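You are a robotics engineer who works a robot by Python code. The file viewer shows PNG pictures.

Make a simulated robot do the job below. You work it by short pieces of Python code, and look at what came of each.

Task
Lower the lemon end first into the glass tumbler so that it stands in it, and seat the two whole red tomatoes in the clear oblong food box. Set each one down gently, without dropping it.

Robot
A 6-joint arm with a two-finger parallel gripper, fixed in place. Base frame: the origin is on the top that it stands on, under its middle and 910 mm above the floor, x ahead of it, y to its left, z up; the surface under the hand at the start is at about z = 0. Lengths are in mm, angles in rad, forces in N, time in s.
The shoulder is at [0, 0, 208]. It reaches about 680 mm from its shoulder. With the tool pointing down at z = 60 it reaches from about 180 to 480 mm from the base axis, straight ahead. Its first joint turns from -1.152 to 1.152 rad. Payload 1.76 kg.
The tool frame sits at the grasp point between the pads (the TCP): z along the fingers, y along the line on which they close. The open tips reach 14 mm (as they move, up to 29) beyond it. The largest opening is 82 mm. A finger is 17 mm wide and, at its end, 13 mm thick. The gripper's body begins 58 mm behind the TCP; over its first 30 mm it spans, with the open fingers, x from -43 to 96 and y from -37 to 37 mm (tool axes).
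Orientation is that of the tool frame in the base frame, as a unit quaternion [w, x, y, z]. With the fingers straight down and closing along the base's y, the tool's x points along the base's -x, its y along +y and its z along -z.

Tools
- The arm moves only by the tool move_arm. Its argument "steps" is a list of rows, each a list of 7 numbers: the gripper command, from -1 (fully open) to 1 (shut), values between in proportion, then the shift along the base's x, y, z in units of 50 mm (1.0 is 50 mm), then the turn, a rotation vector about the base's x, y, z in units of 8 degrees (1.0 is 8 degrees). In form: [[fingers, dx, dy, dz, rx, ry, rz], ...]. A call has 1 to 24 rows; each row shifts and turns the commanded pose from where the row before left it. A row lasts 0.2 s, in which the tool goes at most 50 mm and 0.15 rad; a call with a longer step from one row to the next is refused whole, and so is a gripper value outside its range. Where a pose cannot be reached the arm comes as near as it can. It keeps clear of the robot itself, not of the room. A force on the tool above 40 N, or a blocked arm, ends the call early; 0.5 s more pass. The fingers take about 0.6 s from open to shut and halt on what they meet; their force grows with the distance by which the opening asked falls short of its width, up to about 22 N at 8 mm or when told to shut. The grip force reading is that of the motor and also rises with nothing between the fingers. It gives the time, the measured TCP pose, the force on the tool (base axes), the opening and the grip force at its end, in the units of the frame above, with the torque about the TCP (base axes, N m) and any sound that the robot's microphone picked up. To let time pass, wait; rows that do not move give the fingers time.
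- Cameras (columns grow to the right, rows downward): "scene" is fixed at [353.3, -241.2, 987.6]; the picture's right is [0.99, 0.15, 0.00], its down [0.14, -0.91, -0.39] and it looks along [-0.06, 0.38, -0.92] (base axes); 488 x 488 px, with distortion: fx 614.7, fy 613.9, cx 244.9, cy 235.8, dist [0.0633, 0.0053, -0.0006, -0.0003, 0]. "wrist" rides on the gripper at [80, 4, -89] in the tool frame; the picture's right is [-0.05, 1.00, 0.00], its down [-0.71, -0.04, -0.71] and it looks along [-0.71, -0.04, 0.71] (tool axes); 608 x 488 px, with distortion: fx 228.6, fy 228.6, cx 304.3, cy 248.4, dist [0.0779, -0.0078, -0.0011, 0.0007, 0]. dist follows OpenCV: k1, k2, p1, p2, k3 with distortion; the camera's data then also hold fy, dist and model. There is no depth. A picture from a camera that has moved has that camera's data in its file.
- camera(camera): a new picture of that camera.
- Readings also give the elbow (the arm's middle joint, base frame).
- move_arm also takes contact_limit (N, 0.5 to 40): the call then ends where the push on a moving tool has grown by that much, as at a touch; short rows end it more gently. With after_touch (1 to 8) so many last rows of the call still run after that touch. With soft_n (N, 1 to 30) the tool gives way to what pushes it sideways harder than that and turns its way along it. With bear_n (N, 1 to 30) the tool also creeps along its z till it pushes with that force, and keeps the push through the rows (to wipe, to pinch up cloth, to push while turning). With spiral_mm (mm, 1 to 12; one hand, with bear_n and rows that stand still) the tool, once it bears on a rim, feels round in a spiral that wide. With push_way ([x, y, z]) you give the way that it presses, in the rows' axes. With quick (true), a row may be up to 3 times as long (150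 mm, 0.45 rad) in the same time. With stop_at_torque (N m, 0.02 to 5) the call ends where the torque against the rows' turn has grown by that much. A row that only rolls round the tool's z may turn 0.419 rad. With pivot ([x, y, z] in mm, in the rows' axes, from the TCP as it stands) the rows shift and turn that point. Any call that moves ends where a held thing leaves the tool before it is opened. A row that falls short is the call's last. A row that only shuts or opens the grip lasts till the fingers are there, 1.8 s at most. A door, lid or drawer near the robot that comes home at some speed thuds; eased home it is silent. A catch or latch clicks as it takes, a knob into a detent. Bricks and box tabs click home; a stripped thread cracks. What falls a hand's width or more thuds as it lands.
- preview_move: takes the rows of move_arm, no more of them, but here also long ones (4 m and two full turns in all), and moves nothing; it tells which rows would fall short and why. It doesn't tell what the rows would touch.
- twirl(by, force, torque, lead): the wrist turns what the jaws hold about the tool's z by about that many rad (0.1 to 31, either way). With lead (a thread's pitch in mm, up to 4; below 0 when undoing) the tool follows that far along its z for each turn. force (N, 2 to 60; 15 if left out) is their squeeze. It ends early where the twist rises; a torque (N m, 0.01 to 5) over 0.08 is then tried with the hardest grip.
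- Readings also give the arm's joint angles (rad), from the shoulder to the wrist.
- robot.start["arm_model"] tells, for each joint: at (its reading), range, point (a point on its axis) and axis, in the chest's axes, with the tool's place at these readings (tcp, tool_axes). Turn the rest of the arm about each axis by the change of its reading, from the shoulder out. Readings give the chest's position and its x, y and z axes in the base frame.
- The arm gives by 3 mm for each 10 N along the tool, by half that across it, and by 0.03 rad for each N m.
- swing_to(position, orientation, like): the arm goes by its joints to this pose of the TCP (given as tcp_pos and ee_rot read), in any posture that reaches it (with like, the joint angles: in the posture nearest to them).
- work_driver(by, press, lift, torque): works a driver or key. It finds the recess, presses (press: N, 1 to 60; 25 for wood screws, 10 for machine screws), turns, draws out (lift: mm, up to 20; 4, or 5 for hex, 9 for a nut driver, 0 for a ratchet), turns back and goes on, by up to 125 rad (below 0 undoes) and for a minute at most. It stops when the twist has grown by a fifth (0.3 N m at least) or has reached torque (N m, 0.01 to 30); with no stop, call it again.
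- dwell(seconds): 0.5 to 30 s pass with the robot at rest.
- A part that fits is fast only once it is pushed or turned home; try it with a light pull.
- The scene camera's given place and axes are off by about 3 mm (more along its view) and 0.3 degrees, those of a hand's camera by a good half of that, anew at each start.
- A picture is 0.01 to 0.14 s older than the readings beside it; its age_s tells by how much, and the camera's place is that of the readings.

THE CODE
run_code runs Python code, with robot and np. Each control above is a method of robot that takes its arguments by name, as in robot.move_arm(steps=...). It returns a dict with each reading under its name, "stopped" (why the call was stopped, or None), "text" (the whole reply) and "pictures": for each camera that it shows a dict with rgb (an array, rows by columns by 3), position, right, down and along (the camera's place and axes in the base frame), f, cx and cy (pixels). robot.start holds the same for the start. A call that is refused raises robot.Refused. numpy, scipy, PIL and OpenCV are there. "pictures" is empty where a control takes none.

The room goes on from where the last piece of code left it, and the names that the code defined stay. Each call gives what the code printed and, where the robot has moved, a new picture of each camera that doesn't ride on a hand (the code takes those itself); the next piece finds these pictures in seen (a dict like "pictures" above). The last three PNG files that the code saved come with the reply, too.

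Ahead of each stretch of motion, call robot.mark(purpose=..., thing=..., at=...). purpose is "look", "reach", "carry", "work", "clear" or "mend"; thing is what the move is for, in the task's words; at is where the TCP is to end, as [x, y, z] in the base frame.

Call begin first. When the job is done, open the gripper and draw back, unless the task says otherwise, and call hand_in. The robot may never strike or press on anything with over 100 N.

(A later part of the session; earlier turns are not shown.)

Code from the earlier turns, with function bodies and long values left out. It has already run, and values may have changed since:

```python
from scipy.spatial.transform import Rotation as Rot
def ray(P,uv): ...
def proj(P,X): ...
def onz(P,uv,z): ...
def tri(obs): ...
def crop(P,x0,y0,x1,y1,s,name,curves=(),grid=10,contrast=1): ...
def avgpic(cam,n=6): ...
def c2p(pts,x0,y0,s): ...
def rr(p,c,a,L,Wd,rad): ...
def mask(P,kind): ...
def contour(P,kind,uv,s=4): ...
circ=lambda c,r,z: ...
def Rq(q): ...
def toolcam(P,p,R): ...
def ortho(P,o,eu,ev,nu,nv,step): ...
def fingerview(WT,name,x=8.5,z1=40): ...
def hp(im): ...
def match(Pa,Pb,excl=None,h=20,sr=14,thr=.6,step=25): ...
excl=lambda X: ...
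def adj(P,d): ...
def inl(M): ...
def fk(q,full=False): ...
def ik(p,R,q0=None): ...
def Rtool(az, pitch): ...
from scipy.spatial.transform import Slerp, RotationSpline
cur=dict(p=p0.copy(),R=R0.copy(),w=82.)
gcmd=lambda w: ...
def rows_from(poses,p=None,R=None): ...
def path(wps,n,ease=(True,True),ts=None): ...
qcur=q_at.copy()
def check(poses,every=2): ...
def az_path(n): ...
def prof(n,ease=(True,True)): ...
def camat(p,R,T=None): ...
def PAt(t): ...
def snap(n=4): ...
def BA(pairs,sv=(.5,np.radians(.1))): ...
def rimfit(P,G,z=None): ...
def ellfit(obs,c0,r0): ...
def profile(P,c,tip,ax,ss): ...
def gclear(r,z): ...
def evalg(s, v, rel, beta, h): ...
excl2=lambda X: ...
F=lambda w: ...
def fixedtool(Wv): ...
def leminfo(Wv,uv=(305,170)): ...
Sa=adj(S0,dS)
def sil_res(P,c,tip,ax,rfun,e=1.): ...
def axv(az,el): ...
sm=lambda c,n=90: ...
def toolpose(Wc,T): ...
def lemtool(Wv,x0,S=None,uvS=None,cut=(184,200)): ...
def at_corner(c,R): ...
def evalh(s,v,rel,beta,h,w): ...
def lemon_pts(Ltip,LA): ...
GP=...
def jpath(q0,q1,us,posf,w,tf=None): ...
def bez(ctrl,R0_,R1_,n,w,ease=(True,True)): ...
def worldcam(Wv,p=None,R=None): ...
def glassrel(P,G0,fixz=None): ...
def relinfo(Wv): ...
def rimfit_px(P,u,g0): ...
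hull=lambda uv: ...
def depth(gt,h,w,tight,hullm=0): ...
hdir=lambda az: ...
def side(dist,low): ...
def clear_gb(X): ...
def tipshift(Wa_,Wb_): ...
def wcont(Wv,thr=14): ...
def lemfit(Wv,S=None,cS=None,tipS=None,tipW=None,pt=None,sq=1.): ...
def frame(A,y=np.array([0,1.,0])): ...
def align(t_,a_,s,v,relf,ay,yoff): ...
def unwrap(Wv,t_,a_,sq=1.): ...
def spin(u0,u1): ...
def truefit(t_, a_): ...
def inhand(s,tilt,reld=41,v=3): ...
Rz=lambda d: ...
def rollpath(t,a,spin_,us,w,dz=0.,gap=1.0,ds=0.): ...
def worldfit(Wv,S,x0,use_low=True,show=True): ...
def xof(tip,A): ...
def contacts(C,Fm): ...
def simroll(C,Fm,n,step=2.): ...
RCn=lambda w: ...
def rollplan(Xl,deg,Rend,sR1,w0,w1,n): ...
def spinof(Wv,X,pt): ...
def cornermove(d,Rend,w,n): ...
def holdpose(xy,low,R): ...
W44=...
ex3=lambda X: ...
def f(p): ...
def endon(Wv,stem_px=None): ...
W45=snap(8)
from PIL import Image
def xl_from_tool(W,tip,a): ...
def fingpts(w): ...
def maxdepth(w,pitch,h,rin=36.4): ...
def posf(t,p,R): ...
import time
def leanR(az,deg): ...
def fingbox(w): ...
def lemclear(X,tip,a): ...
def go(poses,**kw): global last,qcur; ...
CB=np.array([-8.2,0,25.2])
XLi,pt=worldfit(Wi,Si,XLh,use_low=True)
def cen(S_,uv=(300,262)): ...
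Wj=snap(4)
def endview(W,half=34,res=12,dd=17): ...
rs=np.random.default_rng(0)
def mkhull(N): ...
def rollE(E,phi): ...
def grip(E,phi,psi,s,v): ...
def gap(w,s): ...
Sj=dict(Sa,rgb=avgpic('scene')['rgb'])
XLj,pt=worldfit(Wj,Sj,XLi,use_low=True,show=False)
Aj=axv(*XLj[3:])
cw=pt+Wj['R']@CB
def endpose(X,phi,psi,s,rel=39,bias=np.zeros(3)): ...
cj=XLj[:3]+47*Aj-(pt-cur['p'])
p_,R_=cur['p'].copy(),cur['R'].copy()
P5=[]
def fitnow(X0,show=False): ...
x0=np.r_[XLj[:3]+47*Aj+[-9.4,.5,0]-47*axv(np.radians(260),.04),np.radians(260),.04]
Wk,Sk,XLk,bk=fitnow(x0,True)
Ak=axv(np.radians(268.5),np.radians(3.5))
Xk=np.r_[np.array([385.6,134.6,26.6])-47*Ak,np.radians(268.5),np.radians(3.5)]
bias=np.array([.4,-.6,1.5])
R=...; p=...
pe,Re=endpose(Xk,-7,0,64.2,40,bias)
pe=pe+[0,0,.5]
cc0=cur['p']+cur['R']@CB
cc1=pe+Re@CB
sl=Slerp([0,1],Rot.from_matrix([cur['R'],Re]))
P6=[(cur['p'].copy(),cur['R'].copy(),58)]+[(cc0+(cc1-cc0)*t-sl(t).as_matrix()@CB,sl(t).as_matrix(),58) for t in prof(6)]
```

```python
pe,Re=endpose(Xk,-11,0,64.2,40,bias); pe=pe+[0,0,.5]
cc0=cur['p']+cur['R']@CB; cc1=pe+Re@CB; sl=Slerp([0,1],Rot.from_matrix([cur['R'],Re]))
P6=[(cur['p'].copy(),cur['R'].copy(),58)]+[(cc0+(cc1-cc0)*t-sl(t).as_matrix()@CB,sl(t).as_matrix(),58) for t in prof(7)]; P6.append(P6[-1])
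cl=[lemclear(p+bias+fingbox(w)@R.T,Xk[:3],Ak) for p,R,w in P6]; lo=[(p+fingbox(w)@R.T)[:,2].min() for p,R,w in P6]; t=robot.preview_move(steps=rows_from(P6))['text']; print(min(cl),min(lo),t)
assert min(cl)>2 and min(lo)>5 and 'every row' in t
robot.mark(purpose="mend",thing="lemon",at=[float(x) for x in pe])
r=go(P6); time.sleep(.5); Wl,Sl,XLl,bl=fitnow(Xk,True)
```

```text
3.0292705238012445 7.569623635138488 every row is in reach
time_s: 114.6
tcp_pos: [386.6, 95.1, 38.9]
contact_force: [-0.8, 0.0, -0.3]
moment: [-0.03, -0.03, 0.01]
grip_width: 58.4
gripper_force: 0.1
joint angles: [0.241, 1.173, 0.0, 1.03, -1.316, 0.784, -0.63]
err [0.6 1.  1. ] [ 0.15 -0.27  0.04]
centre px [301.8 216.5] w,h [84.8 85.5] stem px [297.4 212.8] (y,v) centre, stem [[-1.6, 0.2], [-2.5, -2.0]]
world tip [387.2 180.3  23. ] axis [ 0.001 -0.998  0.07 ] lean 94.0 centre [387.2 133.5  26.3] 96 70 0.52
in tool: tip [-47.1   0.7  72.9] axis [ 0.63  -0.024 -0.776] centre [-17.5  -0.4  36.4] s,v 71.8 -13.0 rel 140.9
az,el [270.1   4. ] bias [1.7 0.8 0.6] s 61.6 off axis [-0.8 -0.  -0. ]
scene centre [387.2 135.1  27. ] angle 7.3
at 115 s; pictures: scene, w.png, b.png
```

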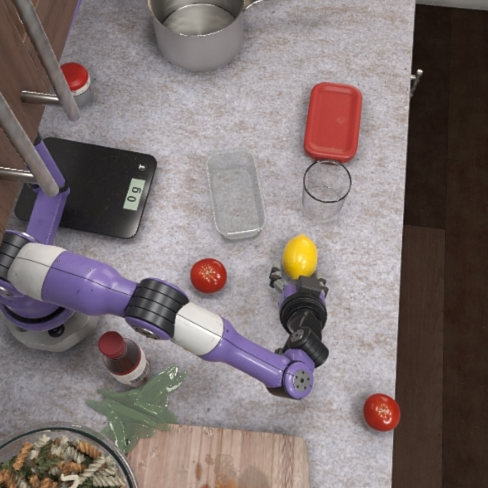

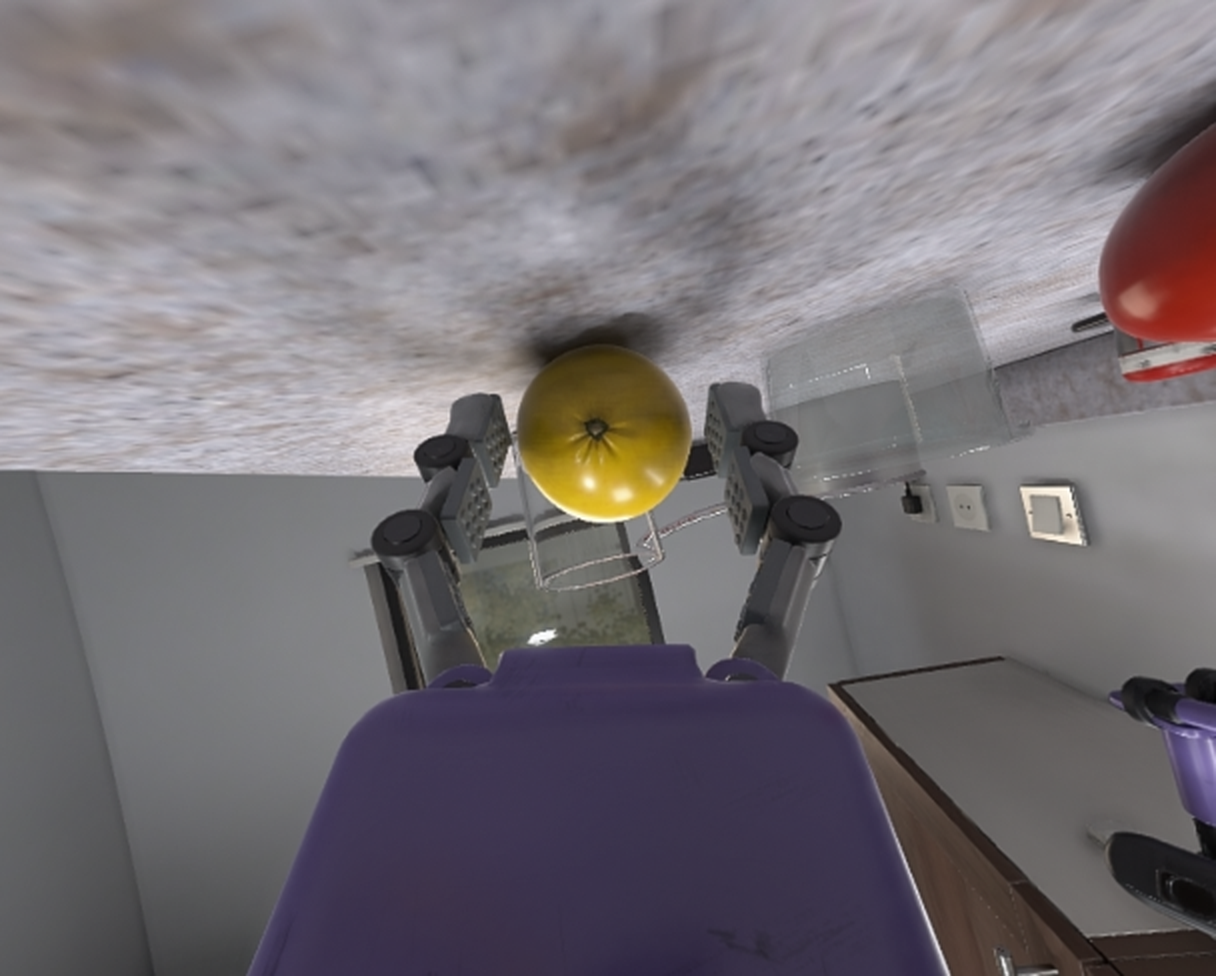

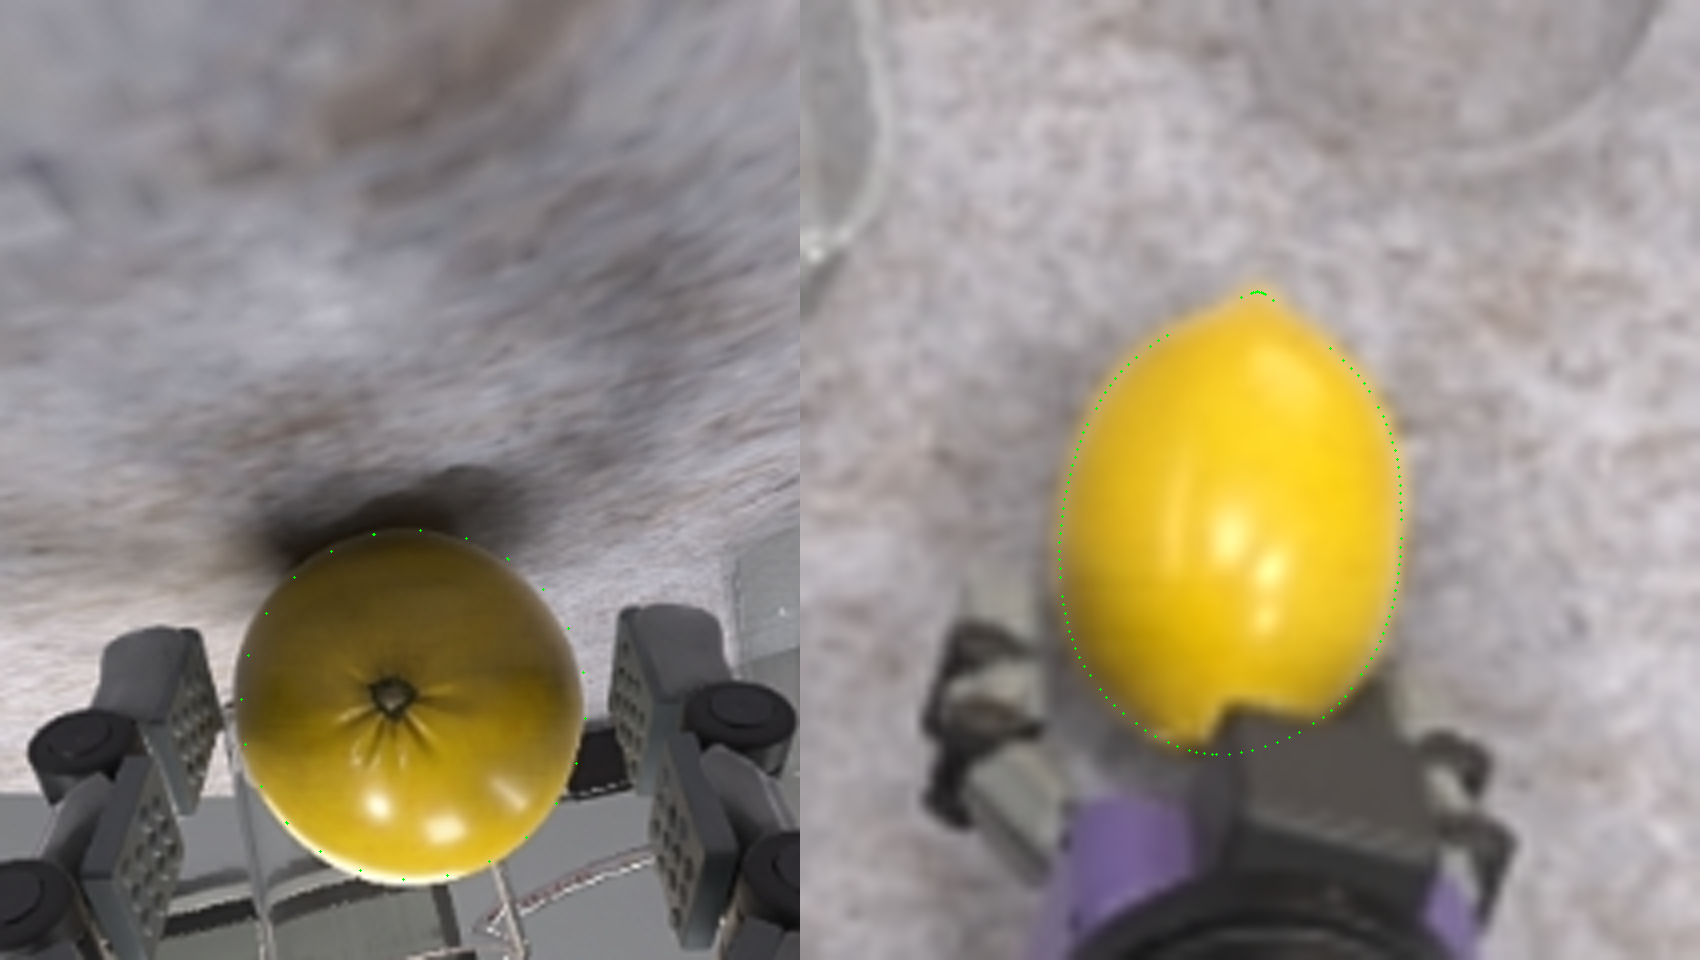

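```python
p_=cur['p'].copy(); Rk=cur['R']; pn_=p_+np.array([1.0,-2.1,0])
r=go([((p_+pn_)/2,Rk,58),(pn_,Rk,54.5),(pn_,Rk,54.5)])
Wm,Sm,XLm,bm=fitnow(XLl)
r=go([(pn_,Rk,w) for w in (51,47.7,44.4)])
Wn,Sn,XLn,bn=fitnow(XLl)
```

```text
time_s: 115.3
tcp_pos: [388.7, 90.8, 38.0]
contact_force: [0.0, 0.3, -0.2]
moment: [-0.03, 0.01, 0.0]
grip_width: 54.5
gripper_force: 0.1
joint angles: [0.246, 1.178, 0.0, 1.021, -1.323, 0.787, -0.625]
err [ 1.7 -1.2  0.1] [ 0.15 -0.27  0.04]
centre px [302.6 215.9] w,h [84.2 88.5] stem px [298.6 212.9] (y,v) centre, stem [[-1.0, -0.3], [-1.8, -2.0]]
world tip [385.  179.6  29.9] axis [ 0.057 -0.995 -0.084] lean 85.2 centre [387.7 132.9  25.9] 92 68 0.66
in tool: tip [-53.4   5.6  69.7] axis [ 0.729 -0.108 -0.676] centre [-19.2   0.6  38. ] s,v 75.6 -9.3 rel 132.8
az,el [273.3  -4.8] bias [ 2.   0.1 -0.1] s 63.7 off axis [-0.9 -0.2  2.1]
scene centre [387.3 134.8  27. ] angle 5.8
time_s: 116.5
tcp_pos: [388.8, 90.4, 38.4]
contact_force: [0.0, -1.0, 1.5]
mean force: [0.15, -0.47, 0.89]
moment: [0.04, -0.02, -0.02]
grip_width: 44.5
gripper_force: 2.1
joint angles: [0.246, 1.178, 0.0, 1.019, -1.325, 0.787, -0.625]
stopped in row 3: the held thing left the tool; the commanded pose is now the measured one
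err [0. 0. 0.] [0. 0. 0.]
centre px [303.5 215.7] w,h [79.2 86.8] stem px [295.  214.1] (y,v) centre, stem [[-0.4, -0.4], [-3.8, -1.4]]
world tip [381.1 183.8  22.4] axis [ 0.115 -0.991  0.064] lean 93.7 centre [386.5 137.2  25.4] 76 77 0.74
in tool: tip [-50.1   8.5  78.9] axis [ 0.61  -0.139 -0.78 ] centre [-21.4   1.9  42.3] s,v 78.6 -12.9 rel 142.0
az,el [276.6   3.7] bias [ 0.3  1.2 -0.2] s 68.6 off axis [-1.  -0.1  0.3]
scene centre [386.1 138.1  27. ] angle 179.2
at 117 s; pictures: scene, w.png
```

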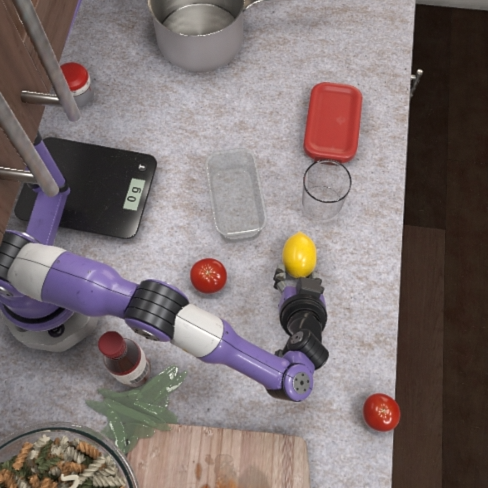

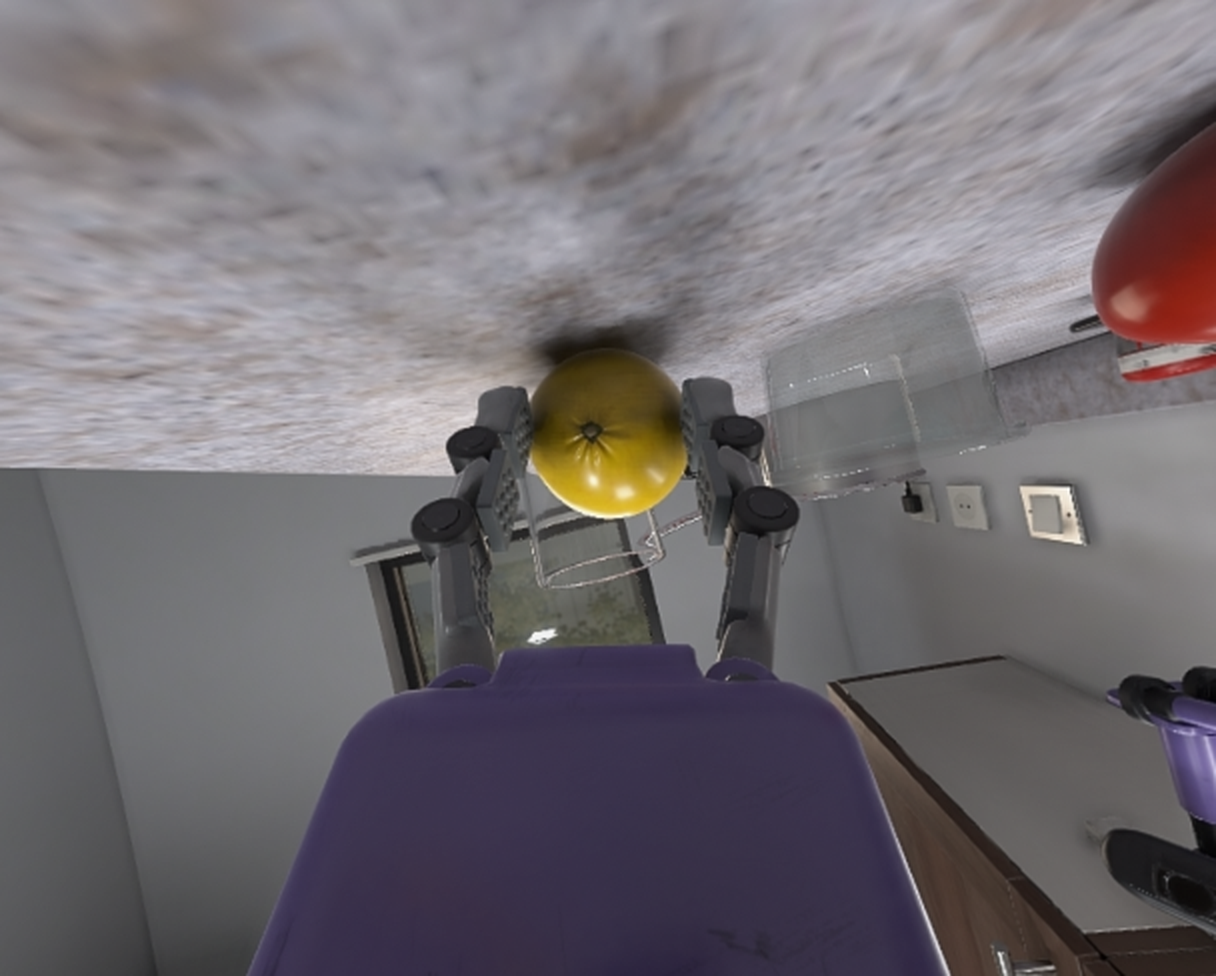

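```python
from scipy.special import log_ndtr as lc
def slide(E,phi,psi0,s0,psi1,s1,v,fa):
    ll=0
    for t in (.1,.5,.85):
        g=grip(E,phi,psi0+(psi1-psi0)*t,s0+(s1-s0)*t,v); ll+=lc((g[2]-fa)/1.5)+lc((g[2]-g[3])/2.5)
    return ll
def sample(Tm):
    t0=time.time(); out=[]
    while time.time()-t0<Tm:
        N=int(rs.choice([32,48,64,96,128,256])); E0=mkhull(N)
        for ph0 in rs.uniform(0,360,25):
            E=rollE(E0,ph0); g=grip(E,0,8,66.5,.8)
            if g[2]-g[3]<-3: continue
            for _ in range(8):
                ds=rs.normal(.3,.9); ao=rs.normal(0,.3); sq=rs.normal(0,.4); py=rs.normal(0,1.2); fa=rs.uniform(21,29); n=lambda:ds+rs.normal(0,.6)
                n2=n()+.5; b=grip(E,0,10+py,67.3+n2,.8); ll=-.5*((b[0]-45.9-sq)/.5)**2-.5*((b[1]-2.6-ao)/.6)**2
                if ll<-4: continue
                ll+=slide(E,0,5.6+py,64.9+n2,10+py,67.3+n2,.8,fa)
                if ll<-6: continue
                n1=n(); a=grip(E,0,4.7+py,69.6+n1,1.3); ll+=-.5*((a[0]-45-sq)/.5)**2-.5*((a[1]-1.45-ao)/.5)**2+slide(E,0,.4+py,66.8+n1,4.7+py,69.6+n1,1.3,fa)
                if ll<-7: continue
                n3=n(); a=grip(E,-14,7.5+py,68.3+n3,.6); ll+=-.5*((a[0]-45.3-sq)/.5)**2-.5*((a[1]-1.4-ao)/.6)**2+slide(E,-13,2+py,64.5+n3,7.5+py,68.3+n3,.6,fa)
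                if ll<-8: continue
                c=grip(E,-58+rs.normal(0,5),-1.5+rs.normal(0,1.2),67.5+n(),1.9); l2=ll-.5*((c[0]-47.2-sq)/.5)**2-.5*((c[1]+.5-ao)/.5)**2+lc((fa-max(c[2:]))/.5)
                if l2>-10: out.append((np.exp(l2),E,N,fa,ds,sq,py))
    return out
post=sample(100); wts=np.array([p[0] for p in post]); print(len(post),'ESS',wts.sum()**2/(wts**2).sum())
print({N:round(sum(p[0] for p in post if p[2]==N)/wts.sum(),2) for N in (32,48,64,96,128,256)},np.average([p[3:] for p in post],weights=wts,axis=0))
def rank(phis,psis,sv):
    sel=[post[i] for i in rs.choice(len(post),250,p=wts/wts.sum())]; res=[]
    for phi in phis:
        for psi in psis:
            for s in sv:
                o=[]
                for w_,E,N,fa,ds,sq,py in sel:
                    s_=s+ds+rs.normal(0,.6); g=grip(E,phi+rs.normal(0,2),psi+py+rs.normal(0,1.5),s_,rs.normal(0,.8)); o.append((max(g[2:])<fa-2.3,g[0]-sq-3.0,gap(g[0]-sq-3.0,s_)))
                o=np.array(o); h=o[:,0]>0
                res.append((phi,psi,s,h.mean(),(h&(o[:,2]<7)).mean(),o[h,1].mean() if h.any() else 0,o[h,2].mean() if h.any() else 0))
    return np.array(res)
res=rank((-90,-58,-45,-30,-14,-3,10),(-12,-8,-4,0,4),(61.5,62.5,63.5,64.5,65.5))
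for phi in np.unique(res[:,0]):
    m=res[res[:,0]==phi]; print(np.round(m[np.argsort(-m[:,4])[:3]],2))
print(np.round(res[(res[:,0]==-3)],2))
```

```text
117 ESS 7.977853088020584
{32: np.float64(0.0), 48: np.float64(0.02), 64: np.float64(0.13), 96: np.float64(0.16), 128: np.float64(0.65), 256: np.float64(0.05)} [26.27339531 -0.09963347  0.15467568  0.45392128]
[[-90.     0.    65.5    0.39   0.32  46.12   3.83]
 [-90.    -4.    65.5    0.31   0.24  46.18   3.92]
 [-90.     4.    65.5    0.31   0.24  46.17   4.3 ]]
[[-58.    -4.    65.5    0.62   0.56  45.69   2.62]
 [-58.    -8.    65.5    0.5    0.48  45.57   2.02]
 [-58.    -4.    64.5    0.7    0.46  46.44   5.84]]
[[-45.    -4.    65.5    0.52   0.51  45.49   2.09]
 [-45.    -4.    64.5    0.64   0.46  46.27   5.21]
 [-45.     0.    65.5    0.37   0.35  45.55   2.45]]
[[-30.     0.    65.5    0.42   0.4   45.37   1.73]
 [-30.    -4.    65.5    0.39   0.38  45.38   1.61]
 [-30.     0.    64.5    0.44   0.36  46.11   4.69]]
[[-14.    -4.    65.5    0.49   0.43  46.19   3.77]
 [-14.    -8.    65.5    0.44   0.39  46.21   3.89]
 [-14.    -4.    64.5    0.67   0.34  46.77   6.85]]
[[-3.    0.   65.5   0.64  0.56 46.23  3.88]
 [-3.   -4.   65.5   0.56  0.48 46.27  3.99]
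 [-3.    0.   64.5   0.86  0.42 46.79  6.99]]
[[ 10.    -8.    65.5    0.46   0.41  45.6    2.34]
 [ 10.   -12.    65.5    0.37   0.34  45.61   2.29]
 [ 10.    -8.    64.5    0.49   0.33  46.4    5.53]]
[[ -3.   -12.    61.5    0.41   0.    49.41  15.82]
 [ -3.   -12.    62.5    0.32   0.01  48.65  13.77]
 [ -3.   -12.    63.5    0.22   0.02  48.1   11.69]
 [ -3.   -12.    64.5    0.12   0.06  47.12   7.99]
 [ -3.   -12.    65.5    0.08   0.05  46.84   6.48]
 [ -3.    -8.    61.5    0.71   0.    48.71  14.96]
 [ -3.    -8.    62.5    0.72   0.01  48.19  13.17]
 [ -3.    -8.    63.5    0.62   0.04  47.66  11.01]
 [ -3.    -8.    64.5    0.44   0.17  47.01   7.8 ]
 [ -3.    -8.    65.5    0.28   0.22  46.51   5.02]
 [ -3.    -4.    61.5    0.92   0.    48.5   14.79]
 [ -3.    -4.    62.5    0.92   0.01  47.97  12.71]
 [ -3.    -4.    63.5    0.86   0.09  47.41  10.21]
 [ -3.    -4.    64.5    0.77   0.41  46.82   6.96]
 [ -3.    -4.    65.5    0.56   0.48  46.27   3.99]
 [ -3.     0.    61.5    0.98   0.    48.39  14.56]
 [ -3.     0.    62.5    0.96   0.    47.81  12.32]
 [ -3.     0.    63.5    0.9    0.1   47.25   9.58]
 [ -3.     0.    64.5    0.86   0.42  46.79   6.99]
 [ -3.     0.    65.5    0.64   0.56  46.23   3.88]
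 [ -3.     4.    61.5    0.93   0.    48.57  14.86]
 [ -3.     4.    62.5    0.85   0.01  48.03  12.94]
 [ -3.     4.    63.5    0.65   0.05  47.48  10.56]
 [ -3.     4.    64.5    0.34   0.11  47.03   8.11]
 [ -3.     4.    65.5    0.15   0.1   46.66   5.94]]
at 117 s; pictures: none, as the robot has not moved
```

```python
endon(W44); endon(W45)
An=axv(np.radians(276.7),np.radians(3.3)); cn=np.array([386.2,137.5,26.5]); Xn=np.r_[cn-47*An,np.radians(276.7),np.radians(3.3)]
bias=np.array([.8,0,.8])
def bellypose(c,az,phi,rel,dep=3.0):
    R=Rot.from_rotvec(hdir(az)*np.radians(phi)).as_matrix()@Rtool(az,180-rel); return c-bias-R@[0,0,F(54)-dep],R
for rel in (60,70,80):
    for phi in (-10,-14,-18):
        p,R=bellypose(cn,274,phi,rel); q,e=ik(p,R,qcur); print(rel,phi,np.round(q,2),round(e,1))
    for phi in (28,32):
        p,R=bellypose(cn+[-21,0,0],264,phi,rel); q,e=ik(p,R,np.array([0,.5,2,-.5,.3,-1.4])); X=p+GP@R.T; print('   ',rel,phi,np.round(q,2),round(e,1),'low',[round((p+bias+fingbox(w)@R.T)[:,2].min(),1) for w in (54,62)],'T1',round(np.linalg.norm(X-[241.5,83,24],axis=1).min()-30),clear_gb(X))
```

```text
centre px [303.8 211.2] w,h [81.  79.2] stem px [298.6 208.5] (y,v) centre, stem [[0.0, -3.4], [-1.8, -4.3]]
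centre px [303.9 214.1] w,h [78.8 81. ] stem px [303.8 211.5] (y,v) centre, stem [[-0.0, -1.5], [1.0, -2.6]]
60 -10 [ 0.04  1.12  0.92 -1.17  1.02 -0.58] 0.0
60 -14 [ 0.04  1.27  0.63 -1.46  1.07 -0.23] 6.3
60 -18 [ 0.04  1.27  0.66 -1.47  1.07 -0.21] 16.7
    60 28 [-0.06  0.51  2.16 -0.44 -0.08 -1.44] 0.0 low [np.float64(2.9), np.float64(2.7)] T1 37 (70.5, 21.2)
    60 32 [-0.07  0.51  2.21 -0.43 -0.19 -1.49] 0.0 low [np.float64(0.8), np.float64(0.3)] T1 33 (70.5, 21.5)
70 -10 [-0.06  1.05  0.96 -0.95  1.14 -0.68] 0.0
70 -14 [-0.04  1.19  0.71 -1.27  1.21 -0.34] 7.0
70 -18 [-0.04  1.2   0.72 -1.29  1.21 -0.3 ] 18.3
    70 28 [-0.24  0.45  2.15 -0.17 -0.02 -1.27] 0.0 low [np.float64(3.9), np.float64(3.9)] T1 41 (70.7, 18.1)
    70 32 [-0.26  0.44  2.21 -0.14 -0.14 -1.28] 0.0 low [np.float64(1.8), np.float64(1.5)] T1 36 (70.6, 18.1)
80 -10 [-0.17  1.    0.99 -0.63  1.25 -0.86] 0.0
80 -14 [-0.14  1.14  0.76 -0.99  1.35 -0.52] 6.2
80 -18 [-0.14  1.14  0.78 -1.    1.35 -0.5 ] 18.2
    80 28 [-0.42  0.45  2.09  0.08  0.09 -1.12] 0.0 low [np.float64(5.1), np.float64(5.1)] T1 47 (71.1, 13.8)
    80 32 [-0.45  0.44  2.15  0.13 -0.02 -1.1 ] 0.0 low [np.float64(2.9), np.float64(2.7)] T1 42 (71.0, 13.2)
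at 117 s; pictures: none, as the robot has not moved
```

```python
for rel in (55,65,75):
  for dx,az in ((0,258),(8,258),(8,254)):
    p,R=bellypose(cn+[dx,0,0],az,27,rel); q,e=ik(p,R,np.array([0,.5,2,-.5,.3,-1.4])); X=p+GP@R.T
    A_=axv(np.radians(az+2),.12); pf,Rf=endpose(np.r_[cn+[dx,0,0]-47*A_,np.radians(az+2),.12],-14,0,65,38,bias); qf,ef=ik(pf,Rf,qcur)
    print(rel,dx,az,np.round(q,2),round(e,1),'low',[round((p+bias+fingbox(w)@R.T)[:,2].min(),1) for w in (54,62)],clear_gb(X),'final',np.round(qf,2),round(ef,1))
```

```text
55 0 258 [-0.03  0.58  2.08 -0.49 -0.1  -1.38] 0.0 low [np.float64(3.0), np.float64(2.8)] (72.9, 30.7) final [ 0.24  1.02  1.32 -1.12  0.68 -0.7 ] 0.0
55 8 258 [-0.03  0.6   2.04 -0.49 -0.08 -1.37] 0.0 low [np.float64(3.0), np.float64(2.8)] (73.5, 36.5) final [ 0.23  1.05  1.24 -1.15  0.69 -0.65] 0.0
55 8 254 [-0.07  0.58  2.07 -0.43 -0.14 -1.29] 0.0 low [np.float64(3.0), np.float64(2.8)] (71.1, 34.2) final [ 0.23  0.99  1.37 -1.07  0.62 -0.7 ] 0.0
65 0 258 [-0.19  0.51  2.07 -0.23 -0.03 -1.21] 0.0 low [np.float64(3.9), np.float64(3.9)] (73.1, 27.1) final [ 0.24  1.02  1.32 -1.12  0.68 -0.7 ] 0.0
65 8 258 [-0.19  0.53  2.03 -0.23 -0.01 -1.21] 0.0 low [np.float64(3.9), np.float64(3.9)] (73.3, 31.5) final [ 0.23  1.05  1.24 -1.15  0.69 -0.65] 0.0
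65 8 254 [-0.23  0.52  2.05 -0.17 -0.03 -1.12] 0.0 low [np.float64(3.9), np.float64(3.9)] (71.0, 28.4) final [ 0.23  0.99  1.37 -1.07  0.62 -0.7 ] 0.0
75 0 258 [-0.35  0.5   2.01  0.01  0.1  -1.08] 0.0 low [np.float64(5.0), np.float64(5.1)] (71.7, 20.8) final [ 0.24  1.02  1.32 -1.12  0.68 -0.7 ] 0.0
75 8 258 [-0.34  0.52  1.97  0.01  0.12 -1.09] 0.0 low [np.float64(5.0), np.float64(5.1)] (68.3, 25.9) final [ 0.23  1.05  1.24 -1.15  0.69 -0.65] 0.0
75 8 254 [-0.38  0.52  1.97  0.06  0.12 -1.  ] 0.0 low [np.float64(5.0), np.float64(5.1)] (66.3, 23.7) final [ 0.23  0.99  1.37 -1.07  0.62 -0.7 ] 0.0
at 117 s; pictures: none, as the robot has not moved
```

```python
pb,Rb=bellypose(cn,274,-10,58); CM=np.array([0,0,F(54)-3])
def swing(p1,R1,n,w,piv=CB,lift=0):
    c0=cur['p']+cur['R']@piv; c1=p1+R1@piv; sl=Slerp([0,1],Rot.from_matrix([cur['R'],R1]))
    return [(c0+(c1-c0)*t+[0,0,lift*np.sin(np.pi*t)**.5 if 0<t<1 else 0]-sl(t).as_matrix()@piv,sl(t).as_matrix(),w(t) if callable(w) else w) for t in prof(n)]
P7=[(cur['p'].copy(),cur['R'].copy(),64)]+swing(pb,Rb,6,64)
cl=[round(lemclear(p+bias+fingbox(w)@R.T,Xn[:3],An),1) for p,R,w in P7]; lo=[(p+fingbox(w)@R.T)[:,2].min() for p,R,w in P7]; t=robot.preview_move(steps=rows_from(P7))['text']; print(cl,min(lo),t); check(P7,3)
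assert min(cl)>2 and min(lo)>5 and 'every row' in t
robot.mark(purpose="mend",thing="lemon",at=[float(x) for x in pb])
r=go(P7); Wo=snap(4)
T=fixedtool(Wo); L=(lemon_pts(Xn[:3],An)-pb-bias)@Rb
Image.fromarray(crop(T,220,120,390,300,4,None,curves=[hull(proj(T,L))],grid=0)).save('b.png')
```

```text
[7.2, 6.4, 5.2, 4.0, 3.7, 3.7, 3.7] 9.015482250090852 every row is in reach
max step 9.06474643330406 0.07397204317560785
0 [389.  90.  38.] [ 0.25  1.19  1.01 -1.33  0.79 -0.62] 0.0 [[216, -55, 272], [386, -98, 177], [408, -52, 169]] cam [381. -33.  24.]
3 [389. 108.  41.] [ 0.15  1.14  0.98 -1.26  0.88 -0.61] 0.0 [[217, -34, 281], [397, -61, 198], [418, -15, 190]] cam [391. -17.  42.]
6 [390. 126.  44.] [ 0.05  1.14  0.9  -1.21  1.   -0.56] 0.0 [[219, -12, 283], [407, -22, 215], [425, 25, 207]] cam [401.   3.  61.]
time_s: 118.7
tcp_pos: [388.9, 128.5, 45.7]
contact_force: [-0.1, 0.4, 0.0]
moment: [0.01, -0.01, -0.02]
grip_width: 63.7
gripper_force: 0.1
joint angles: [0.051, 1.121, 0.0, 0.932, -1.194, 0.995, -0.581]
err [-0.6  2.6  1.4] [-0.05 -0.16  0.27]
at 119 s; pictures: scene, w.png, b.png
```

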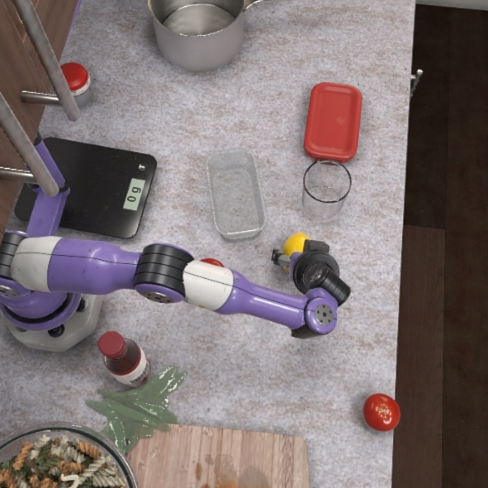

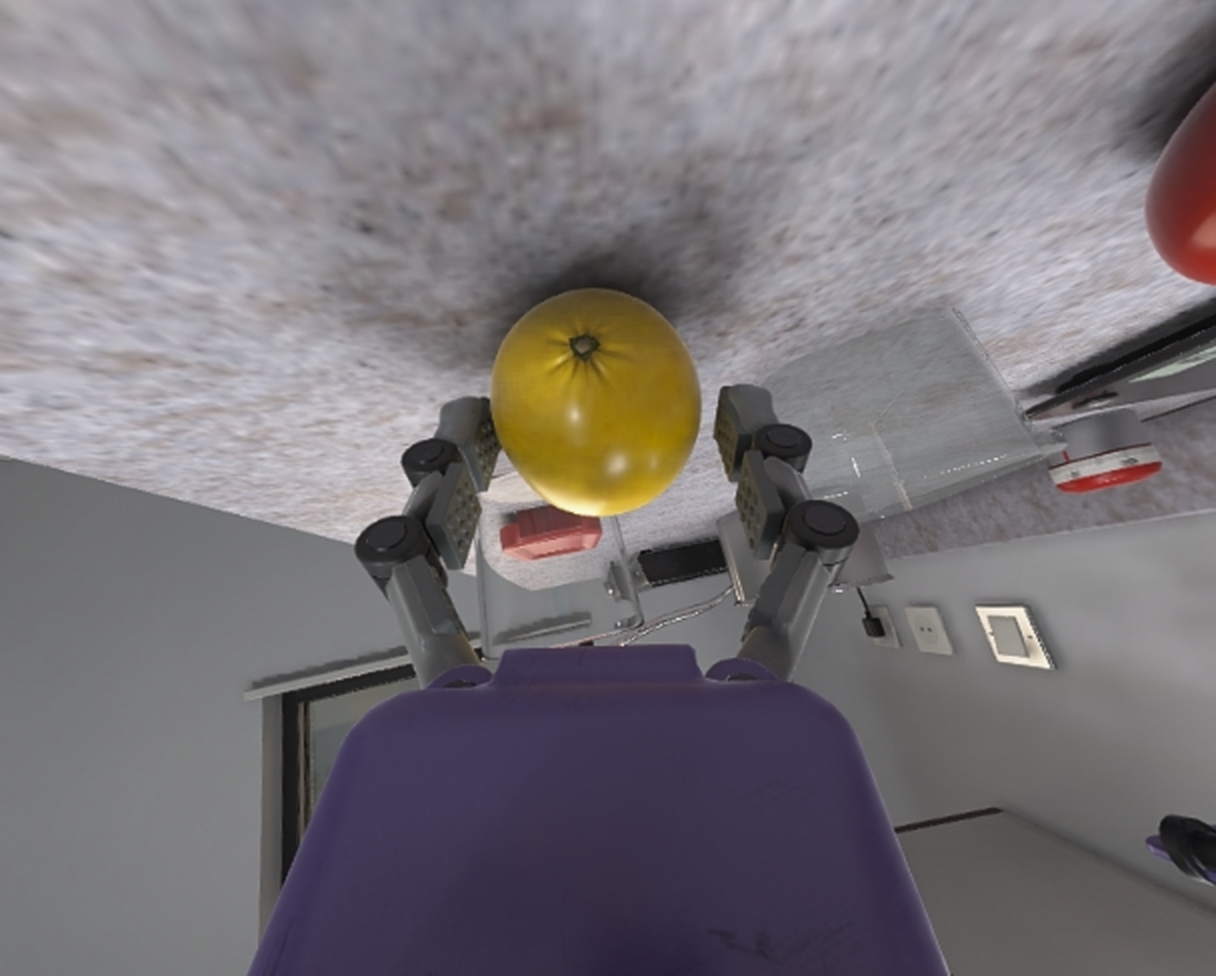

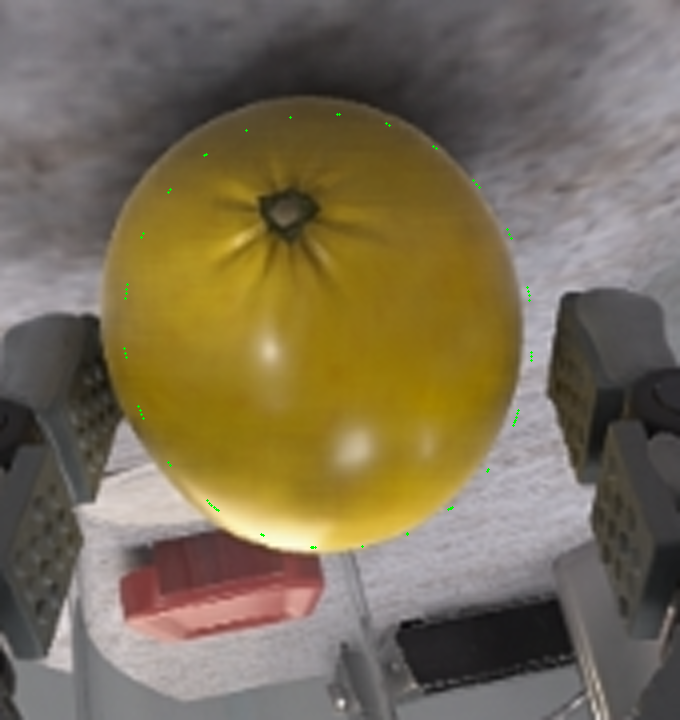

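```python
r=go([(cur['p'],cur['R'],49.5)]); assert r['grip_width']>51.5
p2,R2=bellypose(cn+[0,0,2.5],257,27,58)
P8=swing(p2,R2,9,49.5,piv=CM,lift=2.5)
lo=[round((p+bias+fingbox(54)@R.T)[:,2].min(),1) for p,R,w in P8]; t=robot.preview_move(steps=rows_from(P8))['text']; print(lo,t,'cam',p2+R2@[80,4,-89]); check(P8,4)
assert min(lo)>4 and 'every row' in t
robot.mark(purpose="mend",thing="lemon",at=[float(x) for x in p2])
r=go(P8)
if not r['stopped']: r=go([(p2-[0,0,z],R2,49.5) for z in (1,2,3,3)],contact_limit=2.5)
Wp=snap(4)
```

```text
time_s: 119.4
tcp_pos: [387.0, 126.7, 45.3]
contact_force: [0.7, -0.3, 2.4]
mean force: [0.34, -0.41, 0.39]
moment: [0.03, -0.01, -0.04]
grip_width: 54.3
gripper_force: 10.8
joint angles: [0.052, 1.119, 0.0, 0.934, -1.192, 0.993, -0.586]
err [-2.5  0.8  1. ] [-0.05 -0.16  0.27]
[np.float64(14.3), np.float64(16.9), np.float64(20.4), np.float64(18.6), np.float64(15.7), np.float64(12.2), np.float64(9.5), np.float64(7.4), np.float64(5.8)] every row is in reach cam [330.38742167  20.02886759  72.72780424]
max step 2.7202765429557316 0.11808312121364845
0 [389. 126.  45.] [ 0.05  1.06  1.04 -1.09  0.96 -0.69] 0.0 [[213, -10, 299], [396, -19, 221], [419, 25, 209]] cam [399.   3.  63.]
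4 [380. 127.  48.] [-0.01  0.65  1.77 -0.56  0.4  -1.21] 0.0 [[159, 2, 377], [309, 4, 245], [337, 31, 212]] cam [364.   4.  68.]
8 [374. 128.  45.] [-0.09  0.54  2.09 -0.4  -0.09 -1.31] 0.0 [[138, 12, 394], [257, 23, 233], [278, 44, 192]] cam [339.   9.  60.]
time_s: 121.5
tcp_pos: [374.2, 127.6, 46.2]
contact_force: [-0.7, -0.4, -1.5]
moment: [0.01, -0.01, -0.01]
grip_width: 54.3
gripper_force: 12.1
joint angles: [-0.093, 0.529, 0.0, 2.098, -0.389, -0.089, -1.3]
err [-0.2 -0.3  1.1] [-0.11  0.12 -0.07]
time_s: 122.9
tcp_pos: [373.1, 128.7, 43.9]
contact_force: [-0.6, 0.4, 0.7]
moment: [-0.01, 0.01, 0.04]
grip_width: 54.3
gripper_force: 12.0
joint angles: [-0.093, 0.538, 0.0, 2.096, -0.393, -0.094, -1.304]
stopped in row 4: the force on the tool changed by as much as was asked; the commanded pose now lies on the row's line, as far along as the tool got
err [-1.3  0.8  0. ] [-0.11  0.12 -0.07]
at 123 s; pictures: scene, w.png
```

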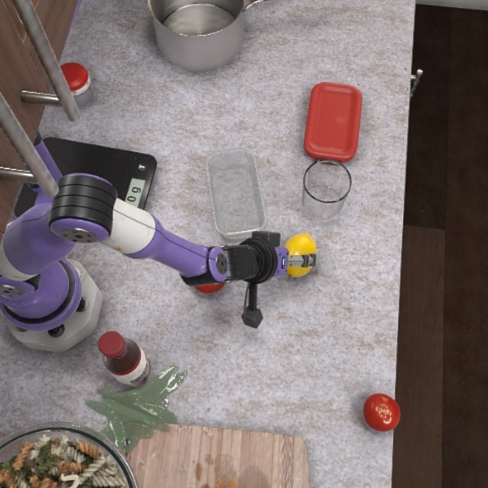

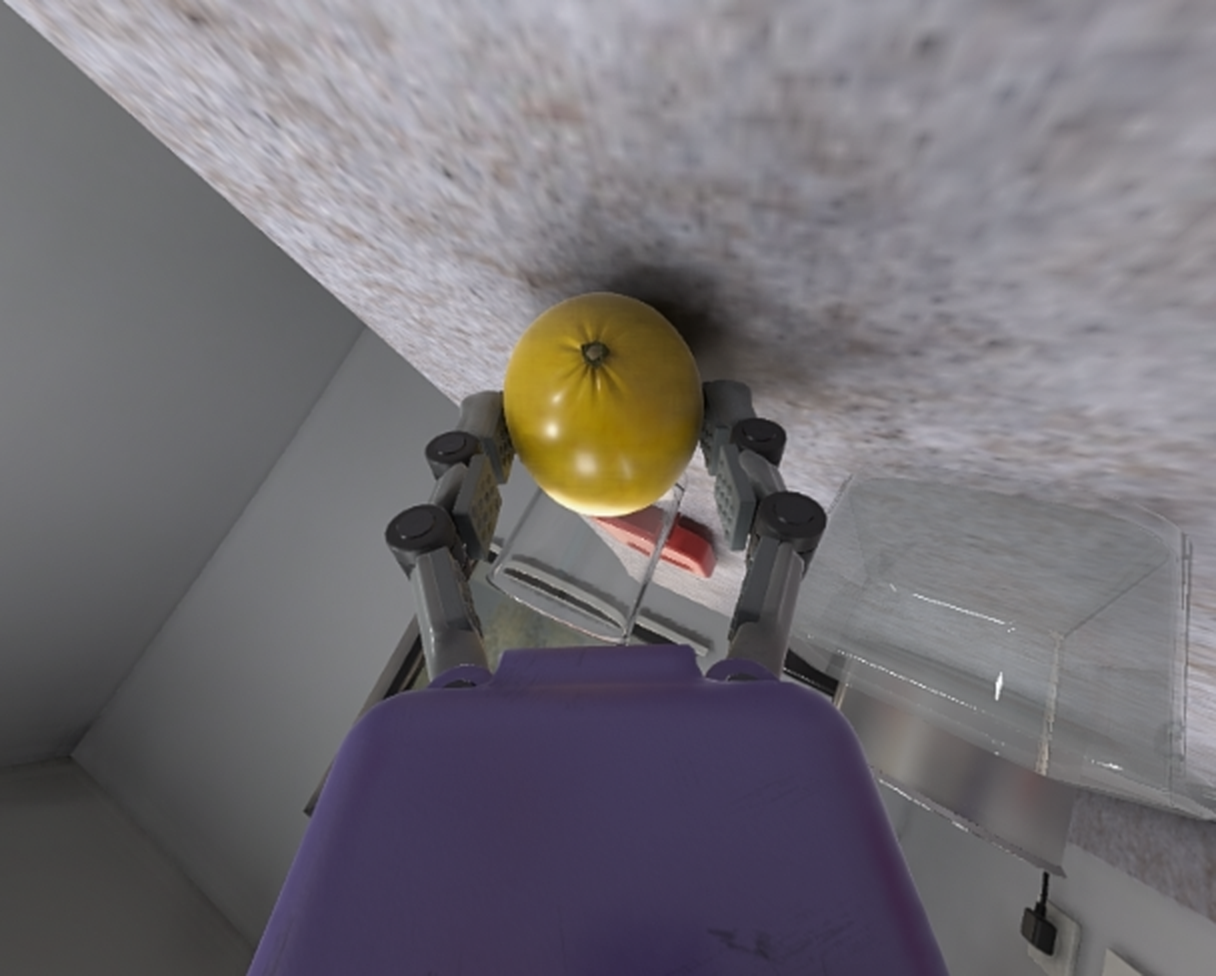

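```python
print([round((cur['p']+[0,0,.5]+fingbox(w)@cur['R'].T)[:,2].min(),1) for w in (54,60,66)])
r=go([(cur['p']+[0,0,.3],cur['R'],58),(cur['p']+[0,0,.6],cur['R'],62),(cur['p']+[0,0,1],cur['R'],66),(cur['p']+[0,0,1],cur['R'],66)]); time.sleep(1)
x0=np.r_[cn-47*axv(np.radians(260),.05),np.radians(260),.05]
Wq,Sq,XLq,bq=fitnow(x0,True)
```

```text
[np.float64(4.3), np.float64(4.1), np.float64(4.3)]
time_s: 124.8
tcp_pos: [372.9, 128.8, 44.9]
contact_force: [0.7, -0.3, -0.1]
moment: [0.02, 0.01, 0.0]
grip_width: 65.6
gripper_force: 0.1
joint angles: [-0.093, 0.534, 0.0, 2.096, -0.391, -0.091, -1.302]
err [-1.5  0.9  0. ] [-0.11  0.12 -0.07]
centre px [307.8 198.7] w,h [106.5 109.2] stem px [318.2 183.7] (y,v) centre, stem [[3.0, -11.7], [9.2, -16.6]]
world tip [390.5 180.4  18.8] axis [-0.221 -0.962  0.16 ] lean 99.2 centre [380.1 135.2  26.4] 118 35 0.58
in tool: tip [-32.7   7.   50.8] axis [ 0.763 -0.074 -0.642] centre [ 3.2  3.5 20.6] s,v 48.1 -6.8 rel 130.0
az,el [257.1   9.2] bias [-1.5  0.6  0.2] s 35.6 off axis [2.3 0.4 5.3]
scene centre [384.9 157.   27. ] angle 90.5
at 125 s; pictures: scene, w.png, b.png
```

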